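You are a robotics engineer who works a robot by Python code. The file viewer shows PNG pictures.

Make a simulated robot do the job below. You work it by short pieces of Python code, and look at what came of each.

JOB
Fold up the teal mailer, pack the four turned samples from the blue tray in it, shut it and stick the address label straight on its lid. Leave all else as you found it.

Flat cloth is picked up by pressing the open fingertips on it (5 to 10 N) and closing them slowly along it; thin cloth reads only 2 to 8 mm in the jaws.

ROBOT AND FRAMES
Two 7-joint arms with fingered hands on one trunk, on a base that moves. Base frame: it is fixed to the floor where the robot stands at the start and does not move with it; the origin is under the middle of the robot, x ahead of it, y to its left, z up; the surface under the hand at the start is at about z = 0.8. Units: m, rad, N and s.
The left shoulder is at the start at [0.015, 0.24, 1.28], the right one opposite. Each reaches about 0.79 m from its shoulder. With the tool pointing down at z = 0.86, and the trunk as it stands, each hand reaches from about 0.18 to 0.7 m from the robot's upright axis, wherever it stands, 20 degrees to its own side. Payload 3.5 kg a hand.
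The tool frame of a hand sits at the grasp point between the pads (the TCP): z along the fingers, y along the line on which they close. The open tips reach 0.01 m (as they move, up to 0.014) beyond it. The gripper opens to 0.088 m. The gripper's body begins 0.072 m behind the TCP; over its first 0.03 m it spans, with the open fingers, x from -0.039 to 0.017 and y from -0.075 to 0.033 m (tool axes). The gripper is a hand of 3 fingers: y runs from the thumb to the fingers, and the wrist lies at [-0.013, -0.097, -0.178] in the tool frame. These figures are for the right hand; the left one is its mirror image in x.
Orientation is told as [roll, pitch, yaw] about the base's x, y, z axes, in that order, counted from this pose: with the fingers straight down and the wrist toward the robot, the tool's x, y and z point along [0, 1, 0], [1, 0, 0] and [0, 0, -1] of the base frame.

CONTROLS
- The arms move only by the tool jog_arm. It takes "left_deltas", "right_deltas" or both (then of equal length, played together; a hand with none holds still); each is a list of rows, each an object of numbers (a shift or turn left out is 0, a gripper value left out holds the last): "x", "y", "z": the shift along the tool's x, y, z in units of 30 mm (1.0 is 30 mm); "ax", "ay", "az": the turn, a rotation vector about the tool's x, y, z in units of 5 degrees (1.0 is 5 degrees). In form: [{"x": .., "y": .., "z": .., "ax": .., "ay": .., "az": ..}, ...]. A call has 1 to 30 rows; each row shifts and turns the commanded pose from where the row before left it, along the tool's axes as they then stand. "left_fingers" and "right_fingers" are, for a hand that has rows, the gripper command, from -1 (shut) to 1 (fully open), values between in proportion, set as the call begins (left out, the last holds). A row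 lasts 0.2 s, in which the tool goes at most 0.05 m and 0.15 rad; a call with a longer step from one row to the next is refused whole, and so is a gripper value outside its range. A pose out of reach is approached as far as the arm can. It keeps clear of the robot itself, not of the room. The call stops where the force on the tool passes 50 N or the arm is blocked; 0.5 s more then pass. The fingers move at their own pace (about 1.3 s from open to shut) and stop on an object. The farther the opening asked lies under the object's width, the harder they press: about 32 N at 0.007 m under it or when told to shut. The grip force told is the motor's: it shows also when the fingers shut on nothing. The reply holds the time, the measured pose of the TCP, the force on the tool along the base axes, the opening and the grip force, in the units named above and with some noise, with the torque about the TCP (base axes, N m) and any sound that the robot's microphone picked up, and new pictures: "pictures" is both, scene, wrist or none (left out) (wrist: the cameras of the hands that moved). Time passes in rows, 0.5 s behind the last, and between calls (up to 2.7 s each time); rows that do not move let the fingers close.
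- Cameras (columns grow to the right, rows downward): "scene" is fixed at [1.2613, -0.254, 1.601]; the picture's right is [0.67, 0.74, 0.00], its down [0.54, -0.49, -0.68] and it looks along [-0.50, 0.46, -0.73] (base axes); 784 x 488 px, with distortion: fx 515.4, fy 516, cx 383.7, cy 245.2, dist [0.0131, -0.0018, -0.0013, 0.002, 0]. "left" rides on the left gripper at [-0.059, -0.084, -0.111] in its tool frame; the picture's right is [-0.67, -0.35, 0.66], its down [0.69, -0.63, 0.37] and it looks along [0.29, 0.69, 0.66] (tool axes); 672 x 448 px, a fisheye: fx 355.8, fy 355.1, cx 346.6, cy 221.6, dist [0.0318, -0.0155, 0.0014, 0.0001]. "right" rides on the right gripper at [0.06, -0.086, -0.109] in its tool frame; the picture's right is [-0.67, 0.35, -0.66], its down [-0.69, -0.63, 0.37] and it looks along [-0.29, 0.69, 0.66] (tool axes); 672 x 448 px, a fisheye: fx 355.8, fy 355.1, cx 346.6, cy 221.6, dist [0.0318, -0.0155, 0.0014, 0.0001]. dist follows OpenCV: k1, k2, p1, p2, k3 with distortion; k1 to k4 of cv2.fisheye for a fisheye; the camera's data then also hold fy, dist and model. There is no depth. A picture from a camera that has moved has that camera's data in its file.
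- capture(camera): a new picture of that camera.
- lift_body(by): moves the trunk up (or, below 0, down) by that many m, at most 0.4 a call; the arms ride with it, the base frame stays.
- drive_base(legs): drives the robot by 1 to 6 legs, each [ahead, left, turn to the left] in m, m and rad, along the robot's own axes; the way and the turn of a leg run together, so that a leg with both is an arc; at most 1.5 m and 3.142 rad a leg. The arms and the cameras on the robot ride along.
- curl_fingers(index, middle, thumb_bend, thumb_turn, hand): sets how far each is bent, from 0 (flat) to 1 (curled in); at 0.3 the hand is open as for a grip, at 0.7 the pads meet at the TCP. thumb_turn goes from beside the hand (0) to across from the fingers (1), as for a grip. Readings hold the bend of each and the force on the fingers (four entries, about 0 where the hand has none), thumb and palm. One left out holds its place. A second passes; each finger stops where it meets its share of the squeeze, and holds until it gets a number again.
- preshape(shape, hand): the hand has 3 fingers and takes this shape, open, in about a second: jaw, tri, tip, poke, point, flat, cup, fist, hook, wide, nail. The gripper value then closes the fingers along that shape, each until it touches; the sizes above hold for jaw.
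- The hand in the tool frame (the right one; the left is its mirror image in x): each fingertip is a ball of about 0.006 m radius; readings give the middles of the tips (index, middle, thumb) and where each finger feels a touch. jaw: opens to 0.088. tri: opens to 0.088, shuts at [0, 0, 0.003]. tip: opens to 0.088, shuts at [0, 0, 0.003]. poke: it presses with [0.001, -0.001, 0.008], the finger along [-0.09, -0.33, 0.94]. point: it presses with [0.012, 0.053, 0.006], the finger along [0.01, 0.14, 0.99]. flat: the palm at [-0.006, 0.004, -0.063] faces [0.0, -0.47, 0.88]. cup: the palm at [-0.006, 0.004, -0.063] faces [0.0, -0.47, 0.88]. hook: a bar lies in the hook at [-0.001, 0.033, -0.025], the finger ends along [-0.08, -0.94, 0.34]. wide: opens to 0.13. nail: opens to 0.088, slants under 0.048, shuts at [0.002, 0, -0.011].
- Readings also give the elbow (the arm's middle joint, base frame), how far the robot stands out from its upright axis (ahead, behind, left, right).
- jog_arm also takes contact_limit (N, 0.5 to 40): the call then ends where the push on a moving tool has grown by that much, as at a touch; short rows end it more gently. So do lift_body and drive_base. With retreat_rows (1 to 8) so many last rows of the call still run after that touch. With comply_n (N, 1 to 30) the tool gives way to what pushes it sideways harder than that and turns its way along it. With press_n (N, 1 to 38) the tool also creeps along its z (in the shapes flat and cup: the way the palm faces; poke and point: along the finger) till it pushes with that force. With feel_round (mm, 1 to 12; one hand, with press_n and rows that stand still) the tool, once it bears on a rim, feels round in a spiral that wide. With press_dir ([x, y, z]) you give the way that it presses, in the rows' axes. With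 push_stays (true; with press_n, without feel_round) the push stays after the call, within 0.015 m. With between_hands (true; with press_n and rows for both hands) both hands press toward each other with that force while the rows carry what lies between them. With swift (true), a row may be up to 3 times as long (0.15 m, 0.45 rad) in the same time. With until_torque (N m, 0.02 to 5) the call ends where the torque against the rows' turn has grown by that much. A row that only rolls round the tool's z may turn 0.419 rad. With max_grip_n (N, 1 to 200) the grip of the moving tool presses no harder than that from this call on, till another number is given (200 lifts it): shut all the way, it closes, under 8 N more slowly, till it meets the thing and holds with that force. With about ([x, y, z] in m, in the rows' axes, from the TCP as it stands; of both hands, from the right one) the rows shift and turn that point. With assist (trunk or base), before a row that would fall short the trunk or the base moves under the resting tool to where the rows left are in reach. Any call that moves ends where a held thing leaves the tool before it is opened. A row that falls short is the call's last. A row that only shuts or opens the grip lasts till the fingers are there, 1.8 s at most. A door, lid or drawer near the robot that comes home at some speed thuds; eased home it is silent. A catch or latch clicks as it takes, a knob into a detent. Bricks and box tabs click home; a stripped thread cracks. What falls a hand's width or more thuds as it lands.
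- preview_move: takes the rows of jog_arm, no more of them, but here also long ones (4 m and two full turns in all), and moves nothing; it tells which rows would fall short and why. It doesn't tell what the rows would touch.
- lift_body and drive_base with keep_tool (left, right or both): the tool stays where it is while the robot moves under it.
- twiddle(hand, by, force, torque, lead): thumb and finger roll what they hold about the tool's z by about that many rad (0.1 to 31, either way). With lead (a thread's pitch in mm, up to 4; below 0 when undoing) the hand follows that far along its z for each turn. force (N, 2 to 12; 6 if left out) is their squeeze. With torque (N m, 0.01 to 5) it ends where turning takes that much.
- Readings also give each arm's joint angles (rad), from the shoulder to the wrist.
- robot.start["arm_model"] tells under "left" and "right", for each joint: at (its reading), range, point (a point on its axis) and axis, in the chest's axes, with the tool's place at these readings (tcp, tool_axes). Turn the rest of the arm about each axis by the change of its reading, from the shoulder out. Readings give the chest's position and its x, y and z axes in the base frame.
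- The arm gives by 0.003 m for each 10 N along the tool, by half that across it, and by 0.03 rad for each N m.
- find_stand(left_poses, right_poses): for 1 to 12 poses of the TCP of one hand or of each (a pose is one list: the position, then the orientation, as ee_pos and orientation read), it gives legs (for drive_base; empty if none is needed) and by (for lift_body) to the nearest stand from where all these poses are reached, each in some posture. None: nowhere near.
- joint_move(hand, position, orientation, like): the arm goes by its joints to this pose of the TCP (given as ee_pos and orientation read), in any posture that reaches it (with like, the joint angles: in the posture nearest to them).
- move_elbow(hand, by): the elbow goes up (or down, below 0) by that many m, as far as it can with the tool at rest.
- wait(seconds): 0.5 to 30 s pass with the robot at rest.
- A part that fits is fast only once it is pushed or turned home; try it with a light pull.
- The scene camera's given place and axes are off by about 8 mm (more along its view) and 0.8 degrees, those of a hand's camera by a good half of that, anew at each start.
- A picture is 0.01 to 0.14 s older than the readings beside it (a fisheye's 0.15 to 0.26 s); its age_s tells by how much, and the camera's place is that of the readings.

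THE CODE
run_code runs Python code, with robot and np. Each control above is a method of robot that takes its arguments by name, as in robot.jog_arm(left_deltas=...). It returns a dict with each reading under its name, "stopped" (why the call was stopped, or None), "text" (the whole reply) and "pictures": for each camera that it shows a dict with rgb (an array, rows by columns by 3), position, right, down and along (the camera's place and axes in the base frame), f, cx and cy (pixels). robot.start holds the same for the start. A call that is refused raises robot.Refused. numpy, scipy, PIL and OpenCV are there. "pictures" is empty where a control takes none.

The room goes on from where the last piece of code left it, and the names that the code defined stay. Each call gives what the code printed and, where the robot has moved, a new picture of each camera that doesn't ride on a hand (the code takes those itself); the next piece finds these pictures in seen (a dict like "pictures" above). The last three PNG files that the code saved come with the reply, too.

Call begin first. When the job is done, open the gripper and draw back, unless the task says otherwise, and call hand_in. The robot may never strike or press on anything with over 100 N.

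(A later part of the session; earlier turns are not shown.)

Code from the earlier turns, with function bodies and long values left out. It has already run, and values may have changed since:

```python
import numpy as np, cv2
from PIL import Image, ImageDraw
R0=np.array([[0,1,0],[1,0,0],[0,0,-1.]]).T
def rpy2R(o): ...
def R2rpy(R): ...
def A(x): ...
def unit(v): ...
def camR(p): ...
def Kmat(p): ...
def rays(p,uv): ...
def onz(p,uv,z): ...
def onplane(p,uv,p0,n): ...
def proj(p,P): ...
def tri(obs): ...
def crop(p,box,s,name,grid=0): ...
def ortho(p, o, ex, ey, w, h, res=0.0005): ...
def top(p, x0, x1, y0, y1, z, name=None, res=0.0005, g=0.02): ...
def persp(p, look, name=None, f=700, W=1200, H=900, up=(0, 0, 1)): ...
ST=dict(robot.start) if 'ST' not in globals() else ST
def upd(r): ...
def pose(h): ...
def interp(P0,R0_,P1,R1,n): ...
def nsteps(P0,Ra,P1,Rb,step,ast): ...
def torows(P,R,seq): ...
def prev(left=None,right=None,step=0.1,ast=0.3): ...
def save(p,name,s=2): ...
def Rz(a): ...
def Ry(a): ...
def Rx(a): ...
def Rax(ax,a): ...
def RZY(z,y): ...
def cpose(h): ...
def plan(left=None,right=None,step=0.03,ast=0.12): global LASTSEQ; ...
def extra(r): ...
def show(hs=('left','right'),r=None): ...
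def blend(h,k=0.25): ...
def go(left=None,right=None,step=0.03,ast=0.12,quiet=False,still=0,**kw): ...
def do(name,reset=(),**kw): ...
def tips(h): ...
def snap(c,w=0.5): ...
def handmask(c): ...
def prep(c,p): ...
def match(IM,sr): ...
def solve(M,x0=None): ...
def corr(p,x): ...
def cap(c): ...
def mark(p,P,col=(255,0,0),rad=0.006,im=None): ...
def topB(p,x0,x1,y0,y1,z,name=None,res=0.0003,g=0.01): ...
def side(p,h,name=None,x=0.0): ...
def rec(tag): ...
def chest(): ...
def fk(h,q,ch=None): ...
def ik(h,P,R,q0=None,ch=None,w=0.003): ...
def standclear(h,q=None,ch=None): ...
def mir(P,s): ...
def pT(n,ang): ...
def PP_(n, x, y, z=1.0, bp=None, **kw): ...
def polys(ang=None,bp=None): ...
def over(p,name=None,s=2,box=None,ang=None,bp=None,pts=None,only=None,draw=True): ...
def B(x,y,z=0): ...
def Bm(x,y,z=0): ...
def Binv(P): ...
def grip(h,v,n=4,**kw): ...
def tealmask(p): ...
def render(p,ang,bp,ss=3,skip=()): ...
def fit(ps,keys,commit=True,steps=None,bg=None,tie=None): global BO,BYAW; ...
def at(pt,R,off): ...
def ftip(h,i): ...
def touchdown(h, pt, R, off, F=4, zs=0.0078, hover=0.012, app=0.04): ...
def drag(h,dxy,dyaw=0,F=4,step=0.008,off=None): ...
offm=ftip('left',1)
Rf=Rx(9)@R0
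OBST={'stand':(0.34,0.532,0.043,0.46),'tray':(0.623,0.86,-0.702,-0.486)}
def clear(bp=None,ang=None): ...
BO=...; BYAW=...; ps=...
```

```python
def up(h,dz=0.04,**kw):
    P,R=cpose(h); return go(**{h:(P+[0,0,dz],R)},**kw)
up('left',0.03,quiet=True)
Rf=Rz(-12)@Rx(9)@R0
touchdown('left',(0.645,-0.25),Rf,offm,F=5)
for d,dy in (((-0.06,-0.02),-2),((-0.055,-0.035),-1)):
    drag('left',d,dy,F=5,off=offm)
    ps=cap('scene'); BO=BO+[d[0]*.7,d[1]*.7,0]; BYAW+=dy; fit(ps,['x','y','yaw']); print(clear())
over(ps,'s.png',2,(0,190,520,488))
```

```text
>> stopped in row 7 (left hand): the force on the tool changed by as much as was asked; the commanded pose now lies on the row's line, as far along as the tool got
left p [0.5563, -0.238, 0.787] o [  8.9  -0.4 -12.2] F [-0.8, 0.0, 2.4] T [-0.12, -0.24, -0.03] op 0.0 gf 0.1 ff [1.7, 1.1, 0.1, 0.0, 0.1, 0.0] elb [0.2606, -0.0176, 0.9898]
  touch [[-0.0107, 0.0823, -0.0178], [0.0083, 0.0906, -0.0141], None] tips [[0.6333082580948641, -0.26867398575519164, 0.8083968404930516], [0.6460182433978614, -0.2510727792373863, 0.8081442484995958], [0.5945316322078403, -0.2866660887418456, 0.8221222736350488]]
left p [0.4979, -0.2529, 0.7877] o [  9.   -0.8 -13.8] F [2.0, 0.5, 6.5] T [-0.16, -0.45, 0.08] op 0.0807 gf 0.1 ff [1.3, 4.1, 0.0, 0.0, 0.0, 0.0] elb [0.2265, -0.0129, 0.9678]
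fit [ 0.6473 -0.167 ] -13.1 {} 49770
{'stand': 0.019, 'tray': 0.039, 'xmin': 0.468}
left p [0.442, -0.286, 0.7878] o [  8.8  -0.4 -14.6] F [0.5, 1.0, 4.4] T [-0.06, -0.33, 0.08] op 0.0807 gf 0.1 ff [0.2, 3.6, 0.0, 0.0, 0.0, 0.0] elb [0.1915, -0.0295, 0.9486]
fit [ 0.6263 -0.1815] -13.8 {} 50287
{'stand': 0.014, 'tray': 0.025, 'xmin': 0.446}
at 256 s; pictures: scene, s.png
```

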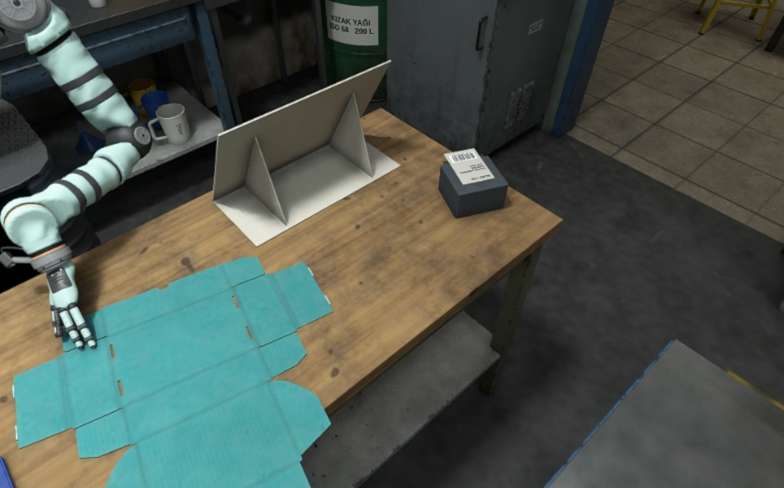

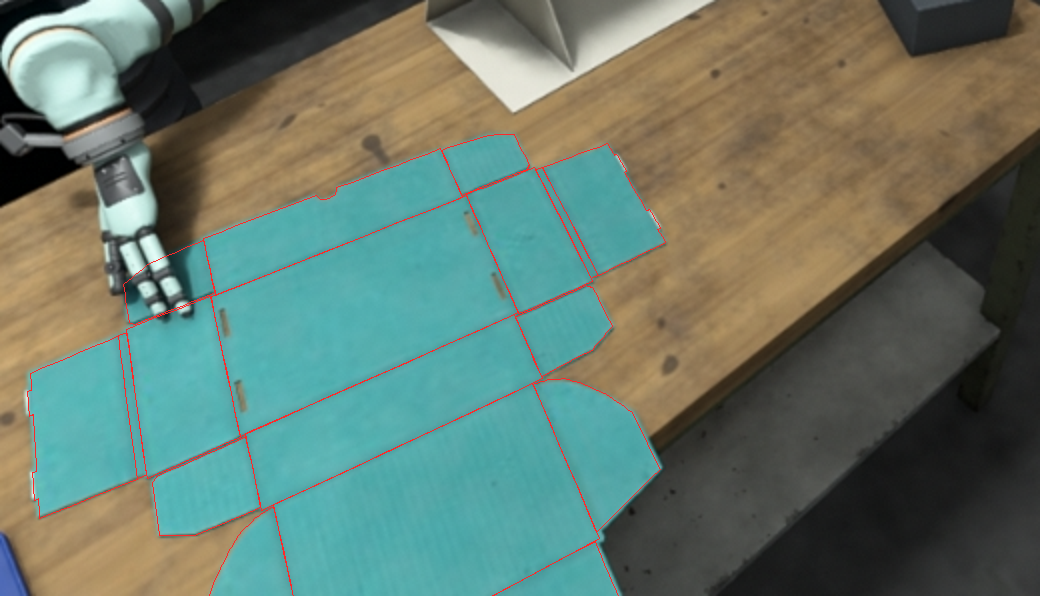

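```python
up('left',0.06,quiet=True)
go(left=([0.44,-0.10,0.90],Rz(BYAW)@R0))
do('preshape',shape='nail',hand='left'); do('preshape',shape='poke',hand='right')
grip('left',0.0,6); print(ST['left_fingertips'],ST['right_fingertips'],ST['left_opening'])
Rhold=Rz(BYAW+35)@R0; offp=ftip('right',0)
go(right=[([0.56,-0.45,0.93],Rhold),at(Bm(30,-85,80),Rhold,offp)])
touchdown('right',Bm(30,-85),Rhold,offp,F=5,zs=0.009)
P,R=cpose('right'); r=go(right=(P,R),still=5,press_n=12,press_dir=[0,0,1],push_stays=True); print(r.get('right_touch'),ST['right_fingertips'])
```

```text
left p [0.4419, -0.0997, 0.9004] o [  0.1   0.7 -14.3] F [0.0, -0.2, 0.1] T [0.01, -0.01, -0.03] op 0.0 gf 0.0 ff [0.0, 0.0, 0.0, 0.0, 0.0, 0.1] elb [0.1354, 0.1145, 1.0133]
[[0.0, 0.0284, -0.0103], [0.0073, -0.0021, -0.0403], [-0.0009, -0.0301, -0.0109]] [[0.0018, 0.0006, 0.0032], [-0.0073, -0.0021, -0.0391], [0.0052, -0.0017, -0.0334]] 0.0439
right p [0.6363, -0.271, 0.882] o [-0.3  0.1 21.3] F [0.0, 0.8, 0.0] T [-0.02, -0.02, -0.01] op 0.0 gf 0.0 ff [0.0, 0.0, 0.1, 0.0, 0.0, 0.1] elb [0.3756, -0.5403, 1.1098]
  >> stopped in row 6 (right hand): the force on the tool changed by as much as was asked; the commanded pose now lies on the row's line, as far along as the tool got
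right p [0.6364, -0.2716, 0.8115] o [ 0.2 -0.1 21.3] F [1.6, -0.5, 6.9] T [0.02, 0.0, 0.0] op 0.0 gf 0.1 ff [7.0, 0.1, 0.0, 0.0, 0.0, 0.0] elb [0.3529, -0.5084, 1.0847]
  touch [[0.0045, 0.0032, 0.009], None, None] tips [[0.6360369430865311, -0.26873072783957735, 0.8096091094830726], [0.637095566841655, -0.2792881523124131, 0.8505758045443715], [0.631755234851708, -0.26857957509396413, 0.8452104314731244]]
right p [0.6364, -0.2716, 0.8113] o [ 0.2 -0.2 21.3] F [1.4, -2.8, 11.9] T [0.04, -0.06, 0.02] op 0.0 gf 0.1 ff [11.7, 0.1, 0.1, 0.1, 0.1, 0.0] elb [0.3537, -0.5087, 1.0861]
[[0.0042, 0.0033, 0.0091], None, None] [[0.0028, 0.0007, 0.0019], [-0.0073, -0.0021, -0.0391], [0.0046, -0.0032, -0.0337]]
at 275 s; pictures: scene
```

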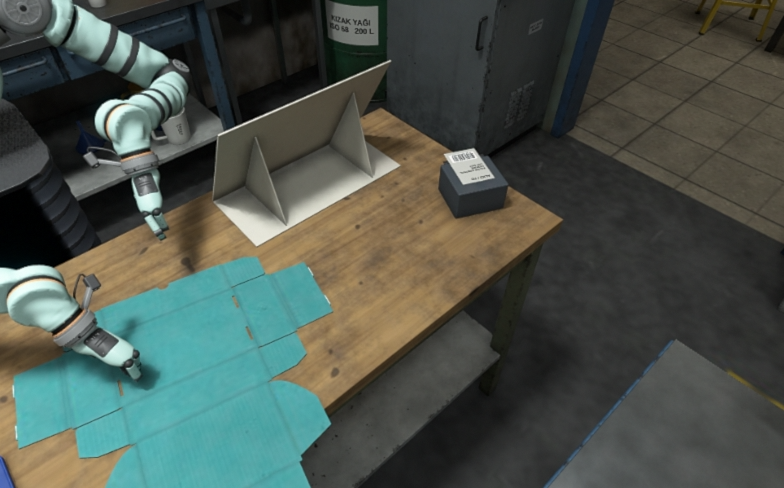

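```python
ps=cap('scene'); fit(ps,['x','y','yaw'],steps=(2,1,.5))
Rs=Rz(BYAW)@Ry(-6)@R0; offt=ftip('left',2)
go(left=[at(Bm(-166,30,50),Rs,offt),at(Bm(-166,30,16),Rs,offt)]); print(standclear('left'))
r=go(left=at(Bm(-166,30,0),Rs,offt),step=0.0015,contact_limit=2.0)
P,R=cpose('left'); r=go(left=(P,R),still=4,press_n=2,press_dir=(R.T@A([0,0,-1.])).tolist()); print(r.get('left_touch'),Binv(tips('left'))*1000)
pl=cap('left'); over(pl,'l.png',2,pts=tips('left')); show('right')
```

```text
fit [ 0.6263 -0.1815] -13.8 {} 48250
left p [0.5039, -0.1204, 0.8081] o [  0.2  -5.3 -14.3] F [-0.3, -0.1, -0.4] T [-0.02, -0.02, 0.0] op 0.0438 gf 0.3 ff [0.1, 0.0, 0.1, 0.0, 0.0, 0.1] elb [0.1507, 0.0698, 0.977]
0.071
  >> stopped in row 9 (left hand): the force on the tool changed by as much as was asked; the commanded pose now lies on the row's line, as far along as the tool got
left p [0.5047, -0.1189, 0.7983] o [  0.2  -5.3 -14.3] F [0.1, -0.3, -0.4] T [0.04, 0.01, -0.03] op 0.0437 gf 0.1 ff [0.0, 0.0, 0.0, 0.0, 0.7, 0.0] elb [0.1497, 0.067, 0.9766]
left p [0.5031, -0.1195, 0.7989] o [ -0.3  -5.7 -14.2] F [0.1, 0.3, 2.6] T [0.01, 0.11, -0.03] op 0.0431 gf 0.0 ff [0.0, 0.0, 0.0, 0.1, 3.7, 0.1] elb [0.1506, 0.0669, 0.9748]
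[None, None, [0.0028, -0.0258, -0.0044]] [[-107.1902   30.6799   11.9564]
 [-140.4483   38.3676   38.7583]
 [-163.2276   30.3857    7.4998]]
right p [0.6357, -0.2716, 0.8115] o [ 0.3 -0.2 21.3] F [-1.4, -1.6, 12.8] T [0.06, 0.0, 0.02] op 0.0 gf 0.1 ff [12.5, 0.0, 0.0, 0.0, 0.0, 0.1] elb [0.3531, -0.5092, 1.0848]
at 281 s; pictures: scene, l.png
```

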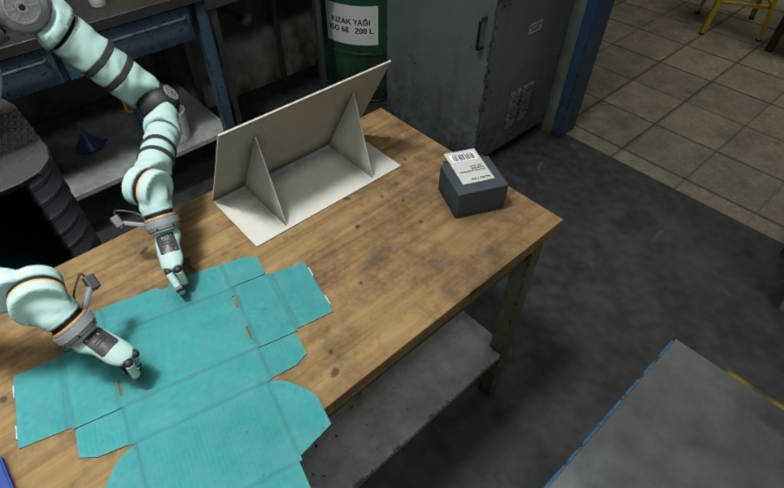

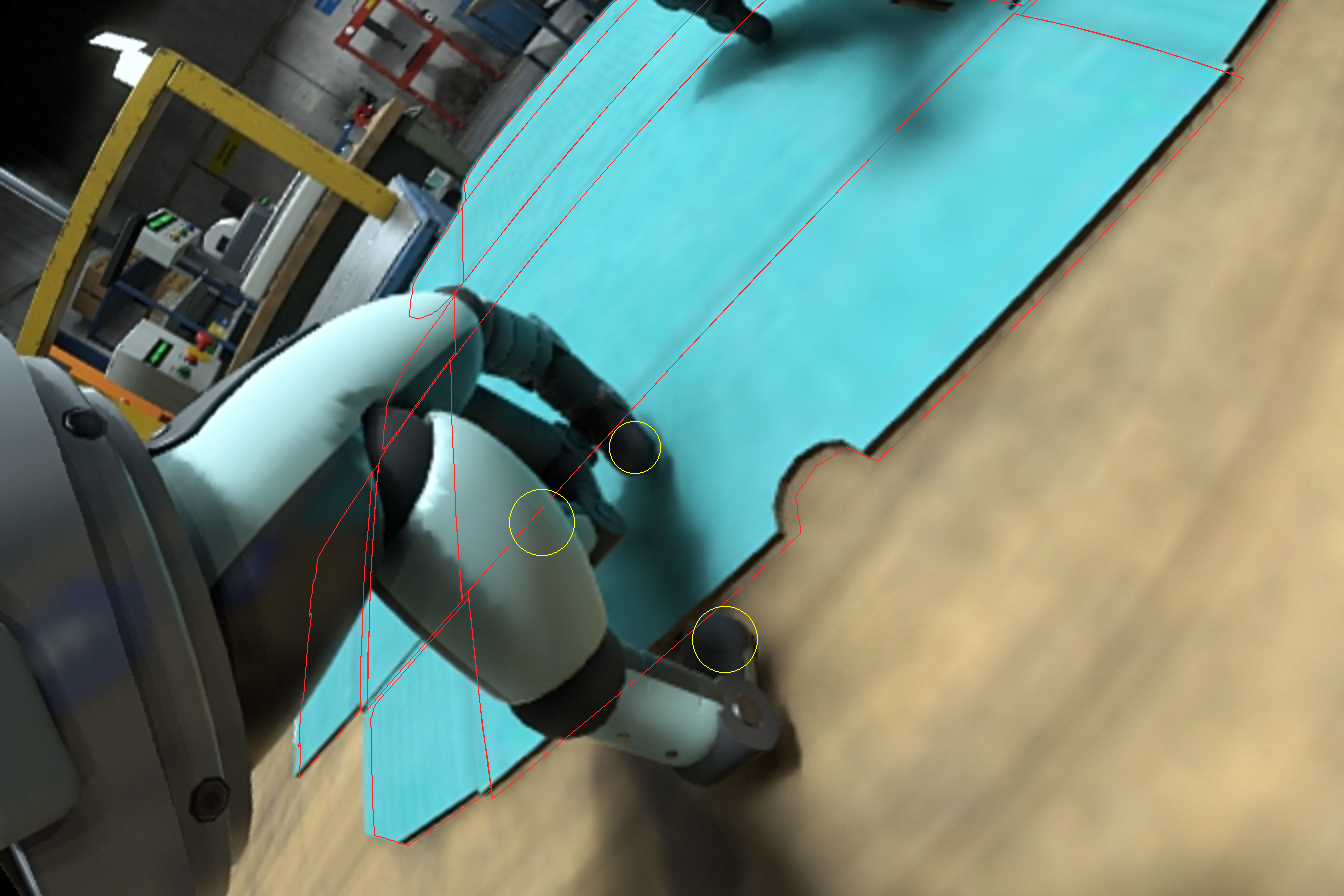

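```python
fw=Rz(BYAW)@A([1,0,0])
for d in (0.008,0.003,0.003,0.003):
    P,R=cpose('left'); r=go(left=(P+fw*d,R),step=0.001,press_n=2,press_dir=(R.T@A([0,0,-1.])).tolist(),still=3); print(r.get('left_touch'),Binv(tips('left'))[2]*1000)
    if abs(ST['left_contact_force'][0])>4: break
pl=cap('left'); over(pl,'l.png',2,pts=tips('left')); show('right')
```

```text
left p [0.5115, -0.1218, 0.7981] o [ -0.3  -5.7 -14.2] F [-0.1, 1.1, 3.4] T [0.05, 0.06, -0.04] op 0.0437 gf 0.1 ff [0.0, 0.0, 0.0, 0.0, 2.7, 0.0] elb [0.1563, 0.0639, 0.9775]
[None, None, [0.0023, -0.0241, -0.0044]] [-154.7942   30.8618    7.4726]
left p [0.515, -0.121, 0.7985] o [ -0.3  -5.7 -14.2] F [-2.9, 1.2, 1.2] T [0.0, 0.0, 0.03] op 0.0438 gf 0.0 ff [0.0, 0.1, 0.0, 0.0, 3.1, 0.0] elb [0.1581, 0.0603, 0.9782]
[None, None, [-0.0005, -0.0247, -0.0068]] [-152.2621   31.3718    6.5054]
left p [0.5159, -0.122, 0.7992] o [ -0.3  -5.7 -14.2] F [-2.2, 1.5, 1.9] T [-0.04, 0.02, -0.07] op 0.0434 gf 0.1 ff [0.0, 0.0, 0.0, 0.1, 3.3, 0.0] elb [0.1579, 0.0618, 0.9737]
[None, None, [0.0021, -0.0245, -0.0053]] [-150.3155   31.6129    7.986 ]
left p [0.5186, -0.1208, 0.7995] o [ -0.2  -5.6 -14.3] F [-6.3, 3.8, 1.0] T [-0.01, 0.02, -0.01] op 0.0439 gf 0.0 ff [0.1, 0.0, 0.1, 0.0, 6.8, 0.1] elb [0.1628, 0.0622, 0.9773]
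[None, None, [0.0011, -0.0255, -0.0048]] [-149.5377   33.1706    7.9905]
right p [0.6366, -0.2721, 0.8086] o [ 0.2 -0.1 21.3] F [1.5, -1.1, 12.6] T [0.03, 0.05, 0.0] op 0.0 gf 0.0 ff [12.3, 0.0, 0.1, 0.1, 0.0, 0.0] elb [0.355, -0.5041, 1.0852]
at 289 s; pictures: scene, l.png
```

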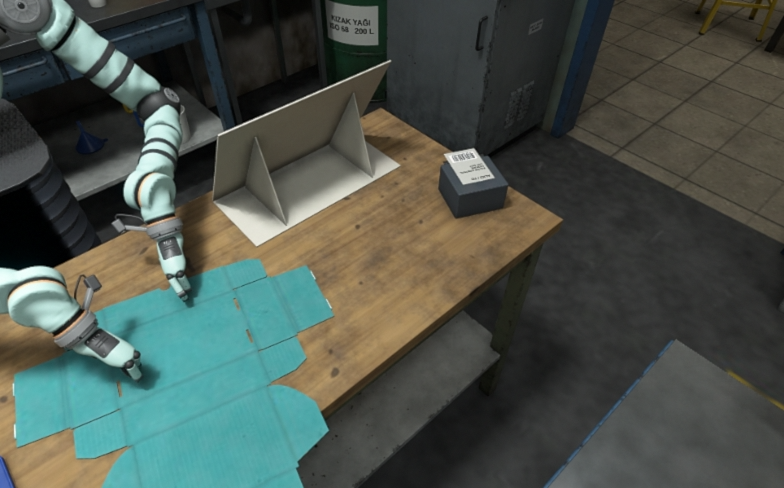

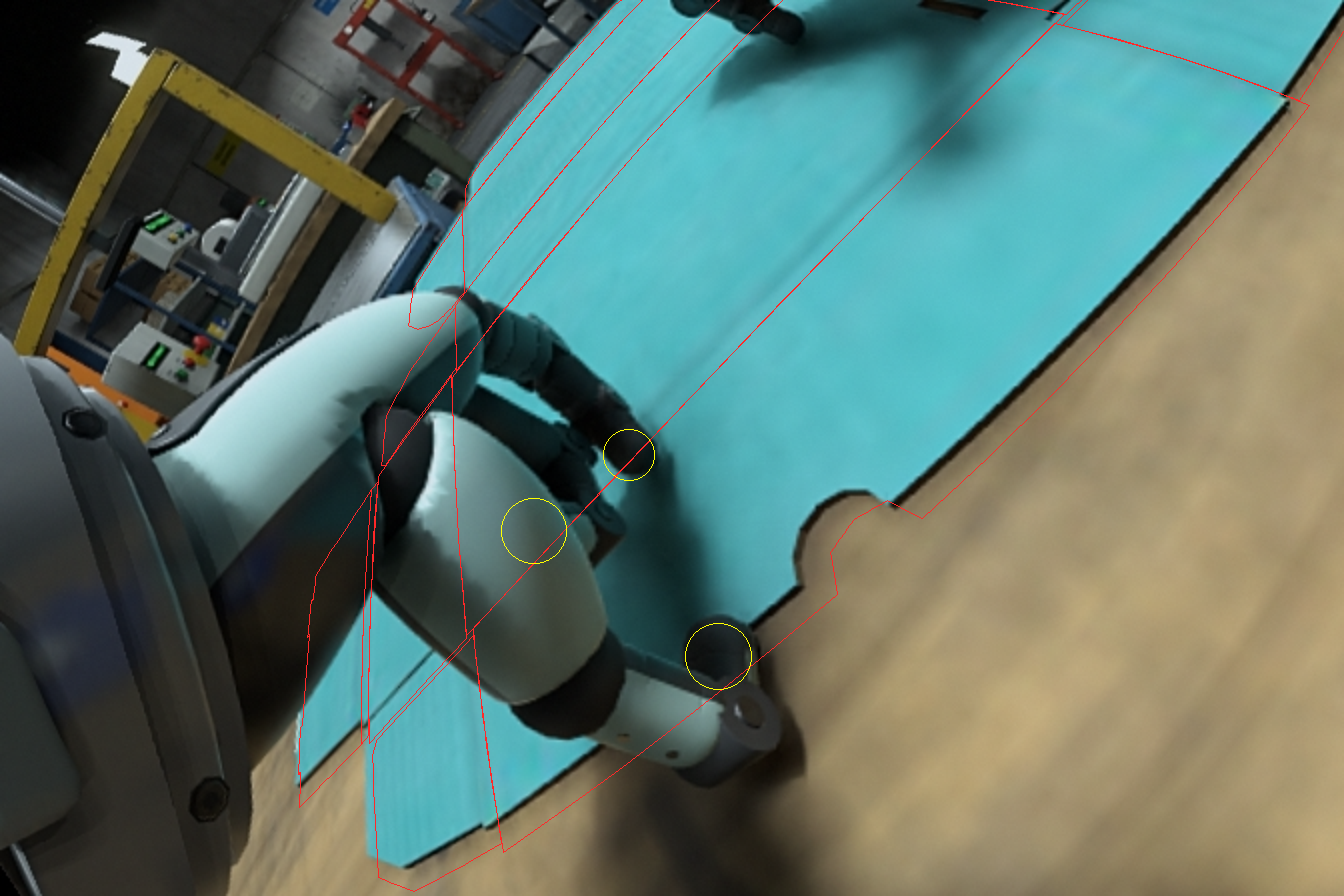

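```python
def zoomtip(p,h,i,half=70,s=4):
    u,v=proj(p,tips(h)[i]).astype(int); return np.array(crop(p,(u-half,v-half,u+half,v+half),s,None))
ims=[zoomtip(pl,'left',2)]
for k in range(3):
    P,R=cpose('left'); r=go(left=(P+[0,0,0.003]+fw*0.0003,R),step=0.001,still=3); print(r.get('left_touch'),Binv(tips('left'))[2]*1000)
    pl=cap('left'); ims.append(zoomtip(pl,'left',2))
Image.fromarray(np.vstack([np.hstack(ims[:2]),np.hstack(ims[2:])])).save('m.png'); over(pl,'l.png',2)
```

```text
left p [0.5204, -0.1227, 0.8012] o [ -0.2  -5.7 -14.4] F [-3.5, 1.7, 0.1] T [-0.01, -0.02, -0.02] op 0.0439 gf 0.0 ff [0.0, 0.0, 0.0, 0.0, 4.2, 0.0] elb [0.1628, 0.0622, 0.9773]
[None, None, [0.0028, -0.0246, -0.0053]] [-146.4469   30.7753    9.3934]
left p [0.5217, -0.1231, 0.8044] o [ -0.3  -5.7 -14.4] F [0.1, -0.5, -0.2] T [0.01, 0.0, -0.01] op 0.0439 gf 0.0 ff [0.0, 0.1, 0.0, 0.1, 0.0, 0.0] elb [0.1652, 0.0637, 0.9772]
None [-145.1086   31.7259   13.8946]
left p [0.5202, -0.1241, 0.8084] o [ -0.3  -5.8 -14.4] F [0.2, 0.1, 0.1] T [0.0, 0.01, -0.01] op 0.0439 gf 0.1 ff [0.0, 0.0, 0.0, 0.1, 0.0, 0.0] elb [0.1631, 0.0613, 0.9795]
None [-146.3457   30.3972   17.8354]
at 294 s; pictures: scene, m.png, l.png
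```

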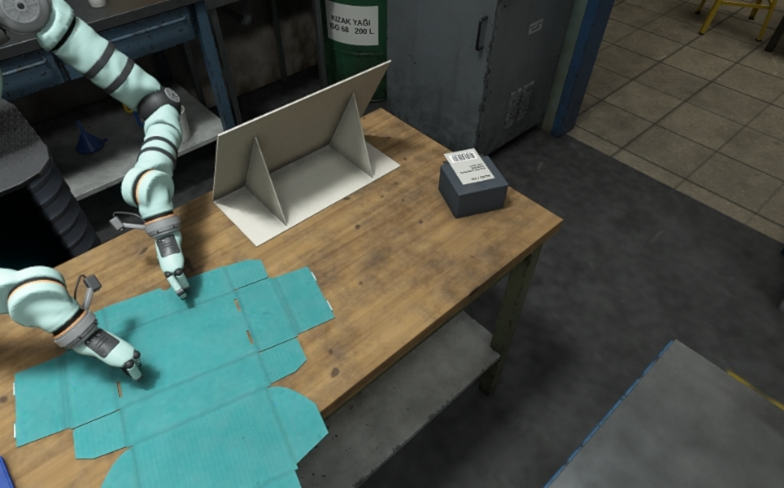

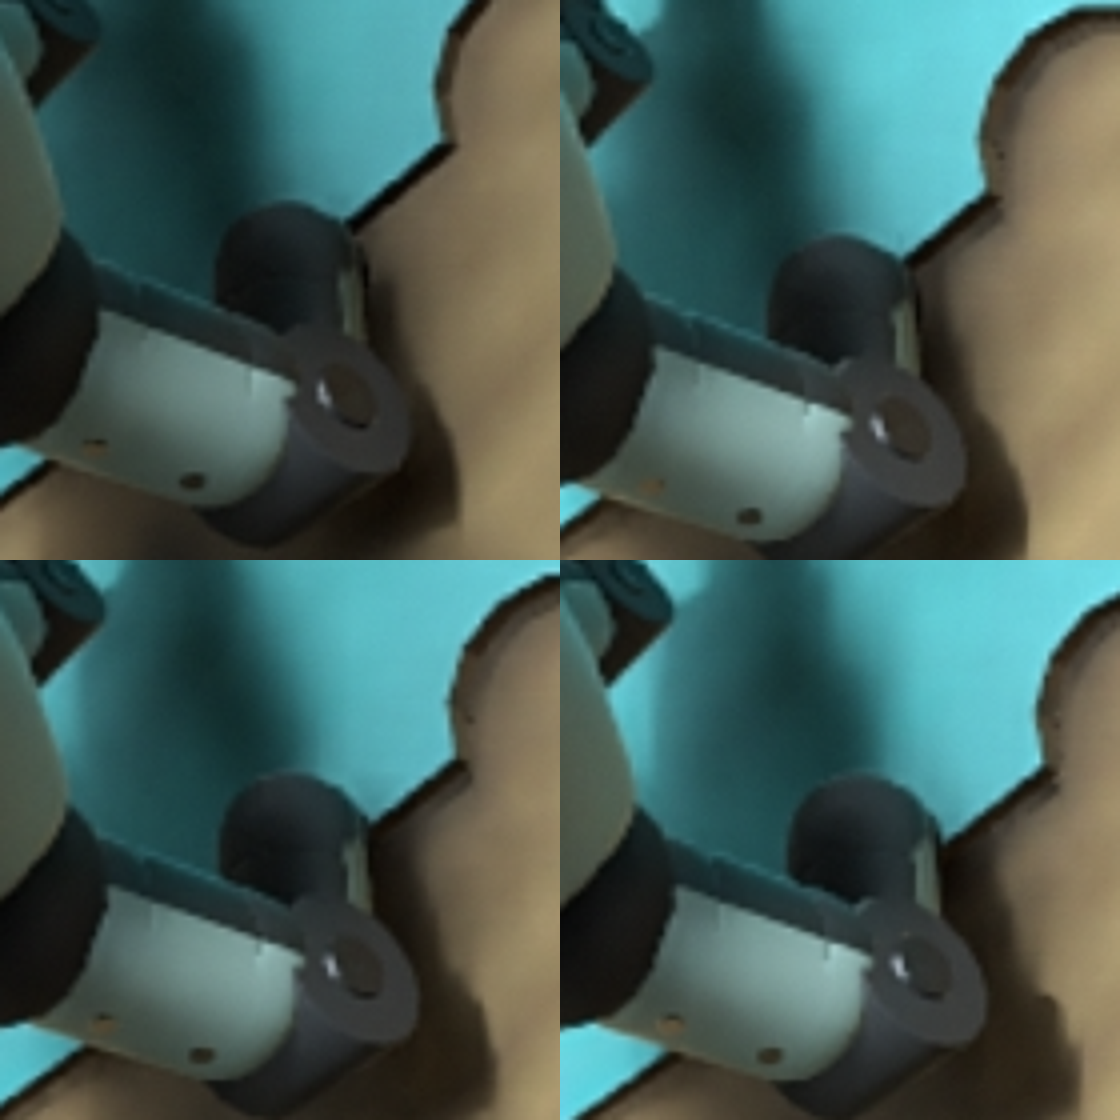

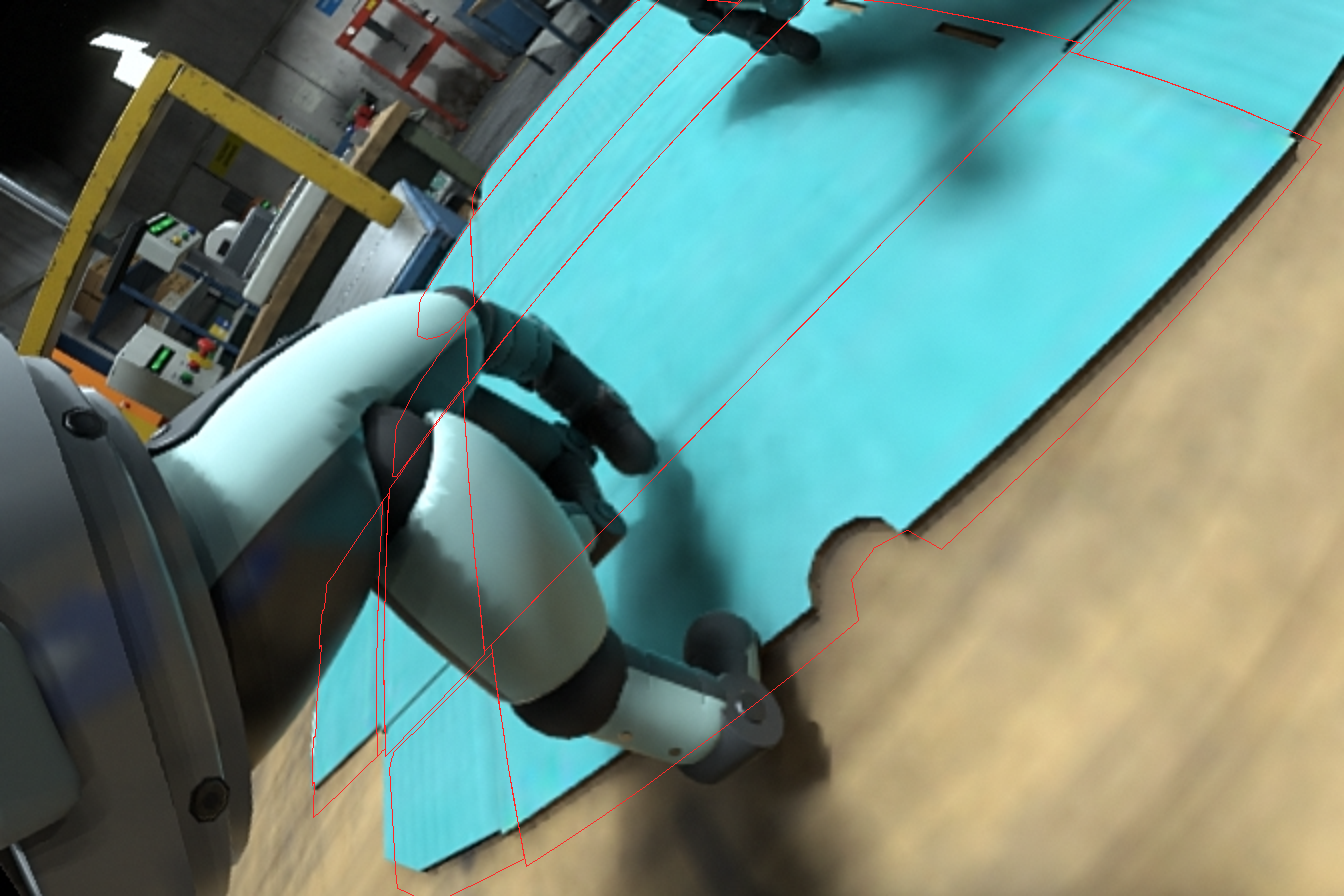

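```python
P,R=cpose('left'); go(left=(P-fw*0.014,R),quiet=True)
pl=snap('left'); ps=cap('scene'); fit([ps],['x','y','yaw'],steps=(4,2,1,.5)); fit([pl,ps],['F'],steps=(2,1,.5))
fw=Rz(BYAW)@A([1,0,0]); Rs=Rz(BYAW)@Ry(-10)@R0; offt=ftip('left',2)
go(left=at(Bm(-162,25,13),Rs,offt))
r=go(left=at(Bm(-162,25,0),Rs,offt),step=0.0015,contact_limit=2.0)
P,R=cpose('left'); r=go(left=(P,R),still=3,press_n=1.5,press_dir=(R.T@A([0,0,-1.])).tolist()); print(r.get('left_touch'),Binv(tips('left'))[2]*1000)
P,R=cpose('left'); r=go(left=(P+fw*0.005,R),step=0.001,still=8,press_n=2.5,press_dir=(R.T@fw).tolist()); print(r.get('left_touch'),Binv(tips('left'))[2]*1000)
pl=cap('left'); ims=[zoomtip(pl,'left',2)]
for k in range(3):
    P,R=cpose('left'); r=go(left=(P+[0,0,0.004],R),step=0.001,press_n=3,press_dir=(R.T@fw).tolist()); print(r.get('left_touch'),Binv(tips('left'))[2]*1000)
    pl=cap('left'); ims.append(zoomtip(pl,'left',2))
Image.fromarray(np.vstack([np.hstack(ims[:2]),np.hstack(ims[2:])])).save('m.png'); over(pl,'l.png',2); show('right')
```

```text
fit [ 0.6318 -0.1835] -15.6 {} 47694
fit [ 0.6318 -0.1835] -15.6 {'F': np.float64(2.0)} 130833
left p [0.5123, -0.124, 0.805] o [  0.5 -10.1 -15.3] F [-0.8, 0.1, 0.6] T [-0.02, 0.01, 0.01] op 0.0439 gf 0.1 ff [0.0, 0.1, 0.0, 0.1, 0.0, 0.0] elb [0.1446, 0.0616, 0.9723]
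  >> stopped in row 6 (left hand): the force on the tool changed by as much as was asked; the commanded pose now lies on the row's line, as far along as the tool got
left p [0.5114, -0.1245, 0.8002] o [  0.5 -10.1 -15.3] F [0.2, 0.1, -0.6] T [0.03, 0.05, 0.01] op 0.0439 gf 0.1 ff [0.0, 0.0, 0.0, 0.0, 0.7, 0.0] elb [0.1446, 0.0617, 0.9727]
left p [0.5117, -0.1245, 0.8] o [  0.5 -10.  -15.2] F [0.7, 0.2, 2.8] T [0.05, 0.08, -0.03] op 0.0439 gf 0.0 ff [0.0, 0.0, 0.1, 0.1, 2.4, 0.1] elb [0.1446, 0.0617, 0.9727]
[None, None, [0.0029, -0.0301, -0.0054]] [-162.5007   24.3263    6.8142]
left p [0.5172, -0.1254, 0.8006] o [  0.5 -10.  -15.2] F [-1.9, -0.6, 4.3] T [0.04, 0.14, 0.03] op 0.043 gf 0.1 ff [0.0, 0.0, 0.0, 0.0, 3.9, 0.0] elb [0.1475, 0.06, 0.9704]
[None, None, [0.0027, -0.0307, -0.0042]] [-156.6706   24.8502    6.3476]
left p [0.5208, -0.1258, 0.8031] o [  0.5 -10.1 -15.2] F [0.5, -0.7, 0.0] T [0.03, 0.02, -0.04] op 0.0431 gf 0.2 ff [0.0, 0.1, 0.0, 0.0, 0.1, 0.1] elb [0.1511, 0.061, 0.9705]
None [-153.1071   25.433     8.7862]
left p [0.5217, -0.127, 0.8078] o [  0.4 -10.1 -15.2] F [0.2, -0.2, 0.0] T [0.01, 0.03, 0.04] op 0.043 gf 0.1 ff [0.1, 0.0, 0.1, 0.0, 0.0, 0.0] elb [0.1514, 0.059, 0.9756]
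None [-151.9177   24.5412   13.4864]
left p [0.5247, -0.128, 0.812] o [  0.5 -10.1 -15.2] F [-0.5, -0.5, 0.0] T [-0.01, 0.02, 0.02] op 0.043 gf 0.1 ff [0.0, 0.0, 0.0, 0.0, 0.1, 0.0] elb [0.156, 0.0608, 0.9755]
None [-148.7591   24.3628   17.6862]
right p [0.6373, -0.2699, 0.8087] o [ 0.3 -0.1 21.3] F [2.0, -0.5, 13.0] T [0.08, 0.08, 0.03] op 0.0 gf 0.0 ff [12.8, 0.0, 0.0, 0.0, 0.0, 0.0] elb [0.3547, -0.5057, 1.0861]
at 306 s; pictures: scene, m.png, l.png
```

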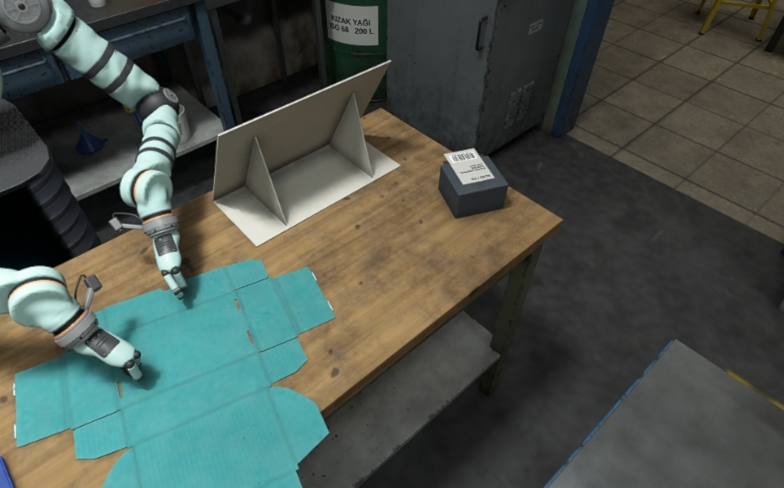

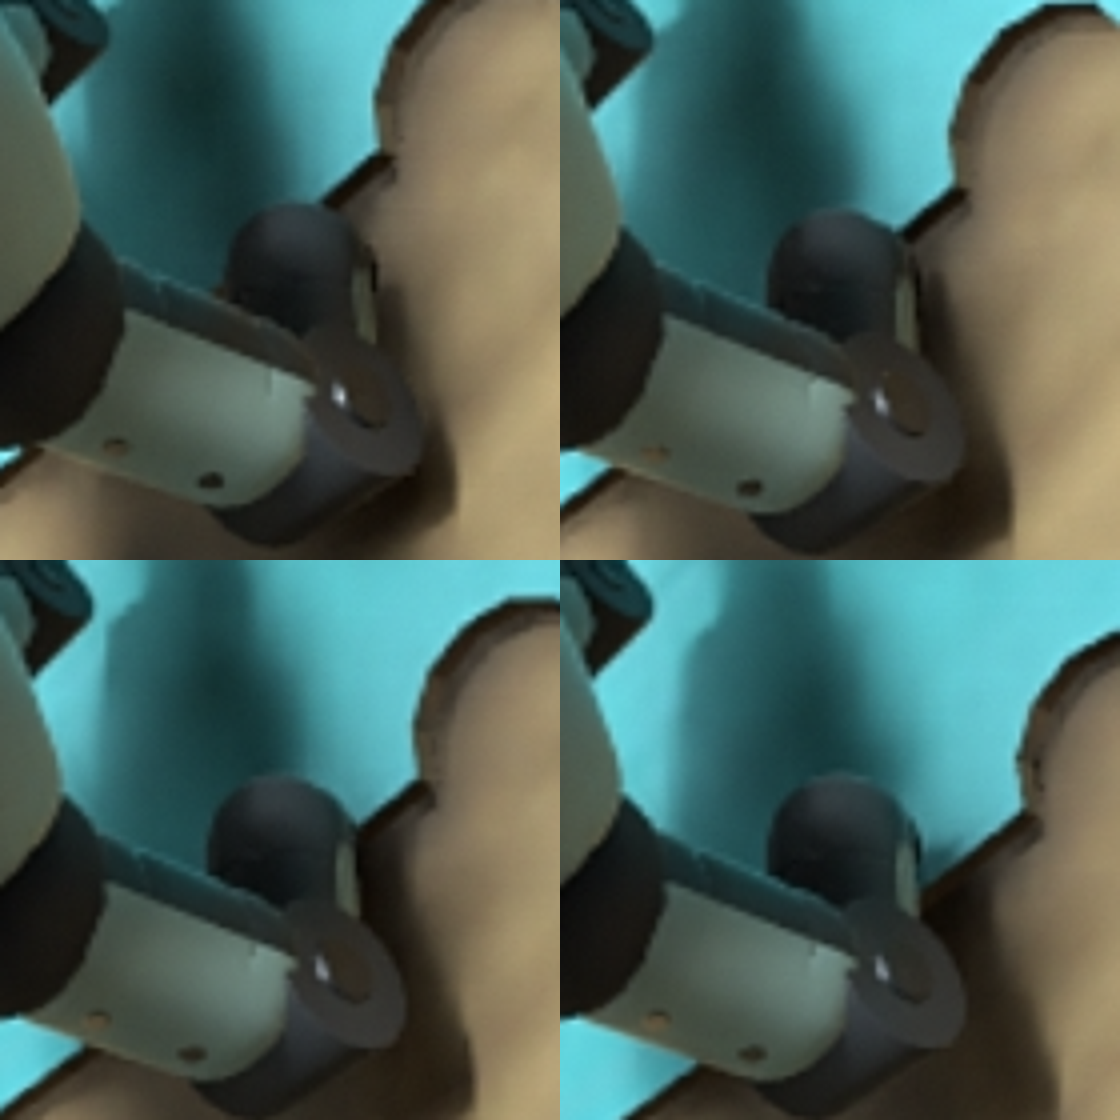

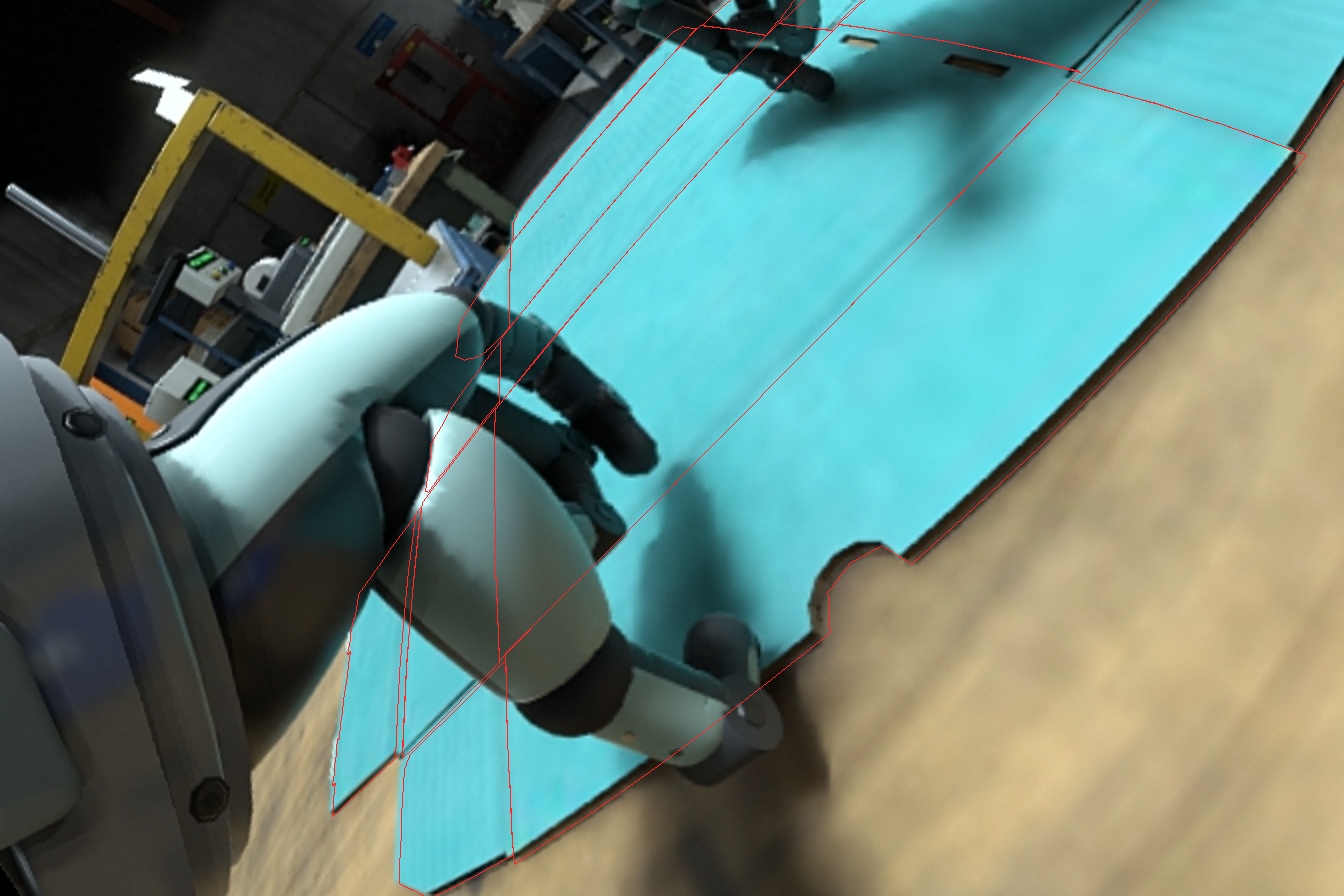

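```python
P,R=cpose('left'); go(left=(P-fw*0.05+[0,0,0.05],R),quiet=True)
do('preshape',shape='point',hand='left'); do('wait',seconds=1.0); print(ST['left_fingertips'])
offi=ftip('left',0)
def downtouch(h,F=1.5):
    P,R=cpose(h); go(**{h:(P+[0,0,-0.016],R)},step=0.0015,contact_limit=2.0,quiet=True)
    P,R=cpose(h); r=go(**{h:(P,R)},still=4,press_n=F,press_dir=(R.T@A([0,0,-1.])).tolist(),quiet=True); return r
def rep(h,i=0,r=None):
    t=ST.get(h+'_touch') if r is None else r.get(h+'_touch'); P,R=pose(h); c=ftip(h,i)
    rel=None if not t or t[i] is None else (Rz(BYAW).T@R@(A(t[i])-c)*1000).round(1)
    print('  tip',(Binv(tips(h)[i])*1000).round(1),'touch rel',rel,'F',(A(ST[h+'_contact_force'])@Rz(BYAW)).round(1),'ff',ST[h+'_finger forces'])
for pt in (-12,-20,-28):
    Rs=Rz(BYAW)@Ry(pt)@R0
    go(left=[at(Bm(-168,25,25),Rs,offi),at(Bm(-168,25,14),Rs,offi)],quiet=True)
    r=downtouch('left'); print(pt); rep('left',0,r)
pl=cap('left'); over(pl,'l.png',2,pts=tips('left'))
```

```text
[[-0.0114, 0.0532, -0.001], [0.0079, -0.0057, -0.048], [-0.0143, 0.0262, -0.0227]]
  >> stopped in row 8 (left hand): the force on the tool changed by as much as was asked; the commanded pose now lies on the row's line, as far along as the tool got
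-12
  tip [-168.    24.6    3.7] touch rel [ 0.1 -0.3 -4.3] F [0.8 0.6 1.6] ff [1.8, 0.0, 0.0, 0.1, 0.1, 0.0]
  >> stopped in row 9 (left hand): the force on the tool changed by as much as was asked; the commanded pose now lies on the row's line, as far along as the tool got
-20
  tip [-168.9   26.     5.8] touch rel [-0.2  0.  -4.1] F [0.2 0.9 2. ] ff [1.8, 0.0, 0.1, 0.0, 0.0, 0.0]
  >> stopped in row 4 (left hand): the force on the tool changed by as much as was asked; the commanded pose now lies on the row's line, as far along as the tool got
-28
  tip [-166.9   23.7    8. ] touch rel None F [ 0.3 -0.2  0.8] ff [0.0, 0.1, 0.0, 0.0, 1.4, 0.1]
at 324 s; pictures: scene, l.png
```

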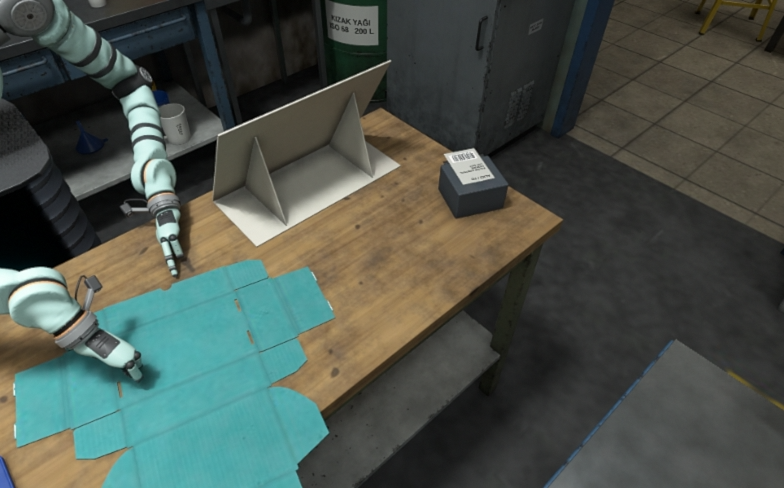

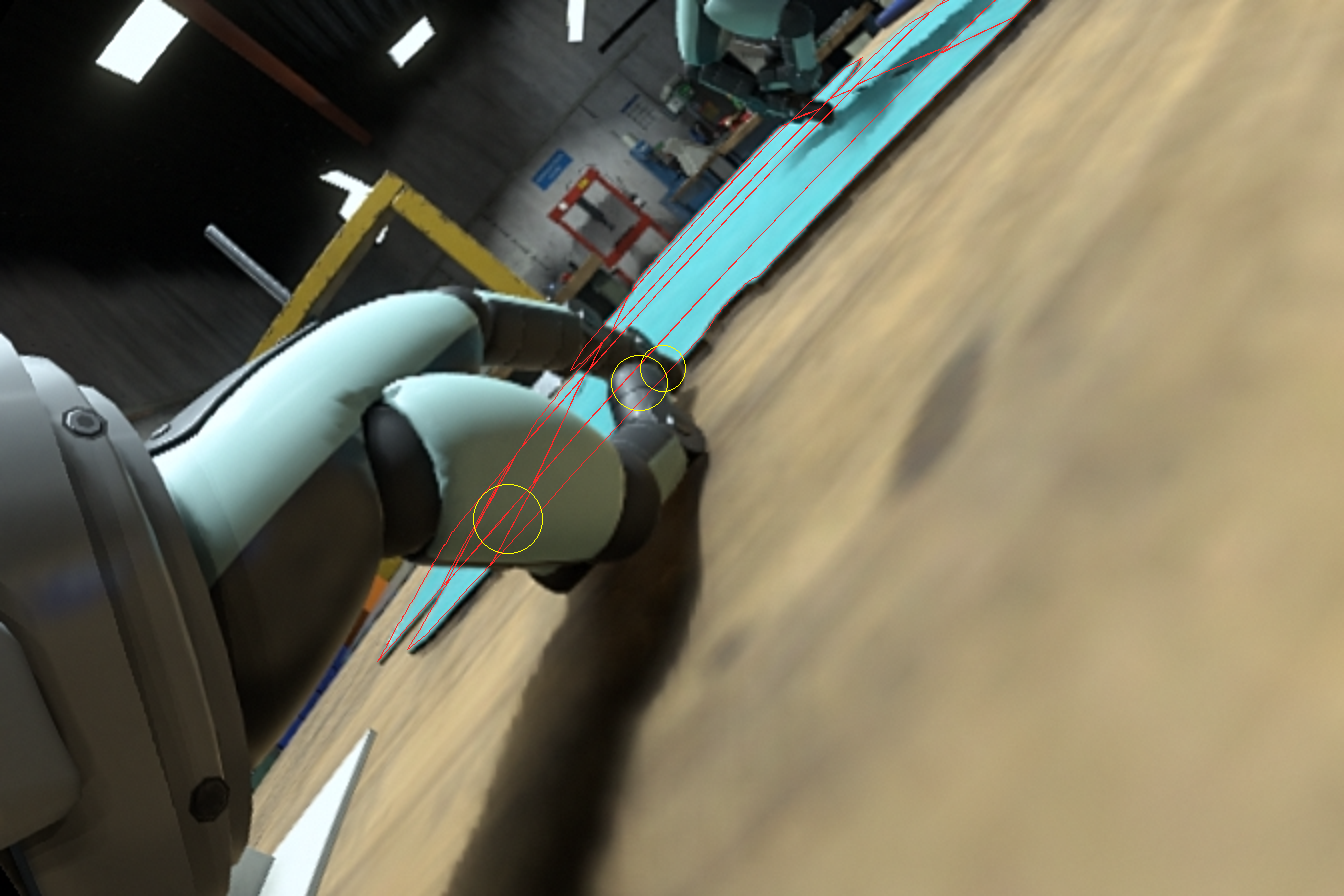

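```python
up('left',0.012,quiet=True)
Rs=Rz(BYAW)@Ry(-10)@R0
go(left=at(Bm(-166,25,14),Rs,offi),quiet=True)
r=downtouch('left',1.0); rep('left',0,r)
for k in range(5):
    P,R=cpose('left'); r=go(left=(P+fw*(0.006 if k==0 else 0.002),R),step=0.001,still=3,quiet=True); rep('left',0,r)
    if A(ST['left_contact_force'])@fw<-2.5: break
pl=cap('left'); Image.fromarray(zoomtip(pl,'left',0,90,5)).save('m.png')
```

```text
>> stopped in row 9 (left hand): the force on the tool changed by as much as was asked; the commanded pose now lies on the row's line, as far along as the tool got
  tip [-166.7   26.6    3.6] touch rel [-0.3 -0.2 -3.2] F [0.4 0.4 3.1] ff [2.2, 0.1, 0.0, 0.0, 0.1, 0.0]
  tip [-162.    26.4    4. ] touch rel [ 0.4 -1.4 -2.4] F [-1.2 -0.1  1.6] ff [1.1, 0.0, 0.1, 0.0, 0.0, 0.0]
  tip [-157.6   25.8    5.8] touch rel [-0.4 -0.4 -6.7] F [-0.1 -0.2  1. ] ff [1.1, 0.1, 0.1, 0.0, 0.1, 0.1]
  tip [-159.7   25.9    4.8] touch rel [ 0.4 -0.7 -5.4] F [ 0.2 -0.2  1. ] ff [0.7, 0.1, 0.0, 0.0, 0.0, 0.0]
  tip [-154.4   26.2    4.7] touch rel [-0.7  0.5 -4.8] F [-0.   0.8  0.9] ff [0.5, 0.0, 0.1, 0.1, 0.0, 0.1]
  tip [-154.8   25.8    5.2] touch rel [ 3.2  1.5 -4.4] F [-1.7 -0.1  1.6] ff [4.1, 0.1, 0.0, 0.0, 0.0, 0.0]
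at 339 s; pictures: scene, m.png
```

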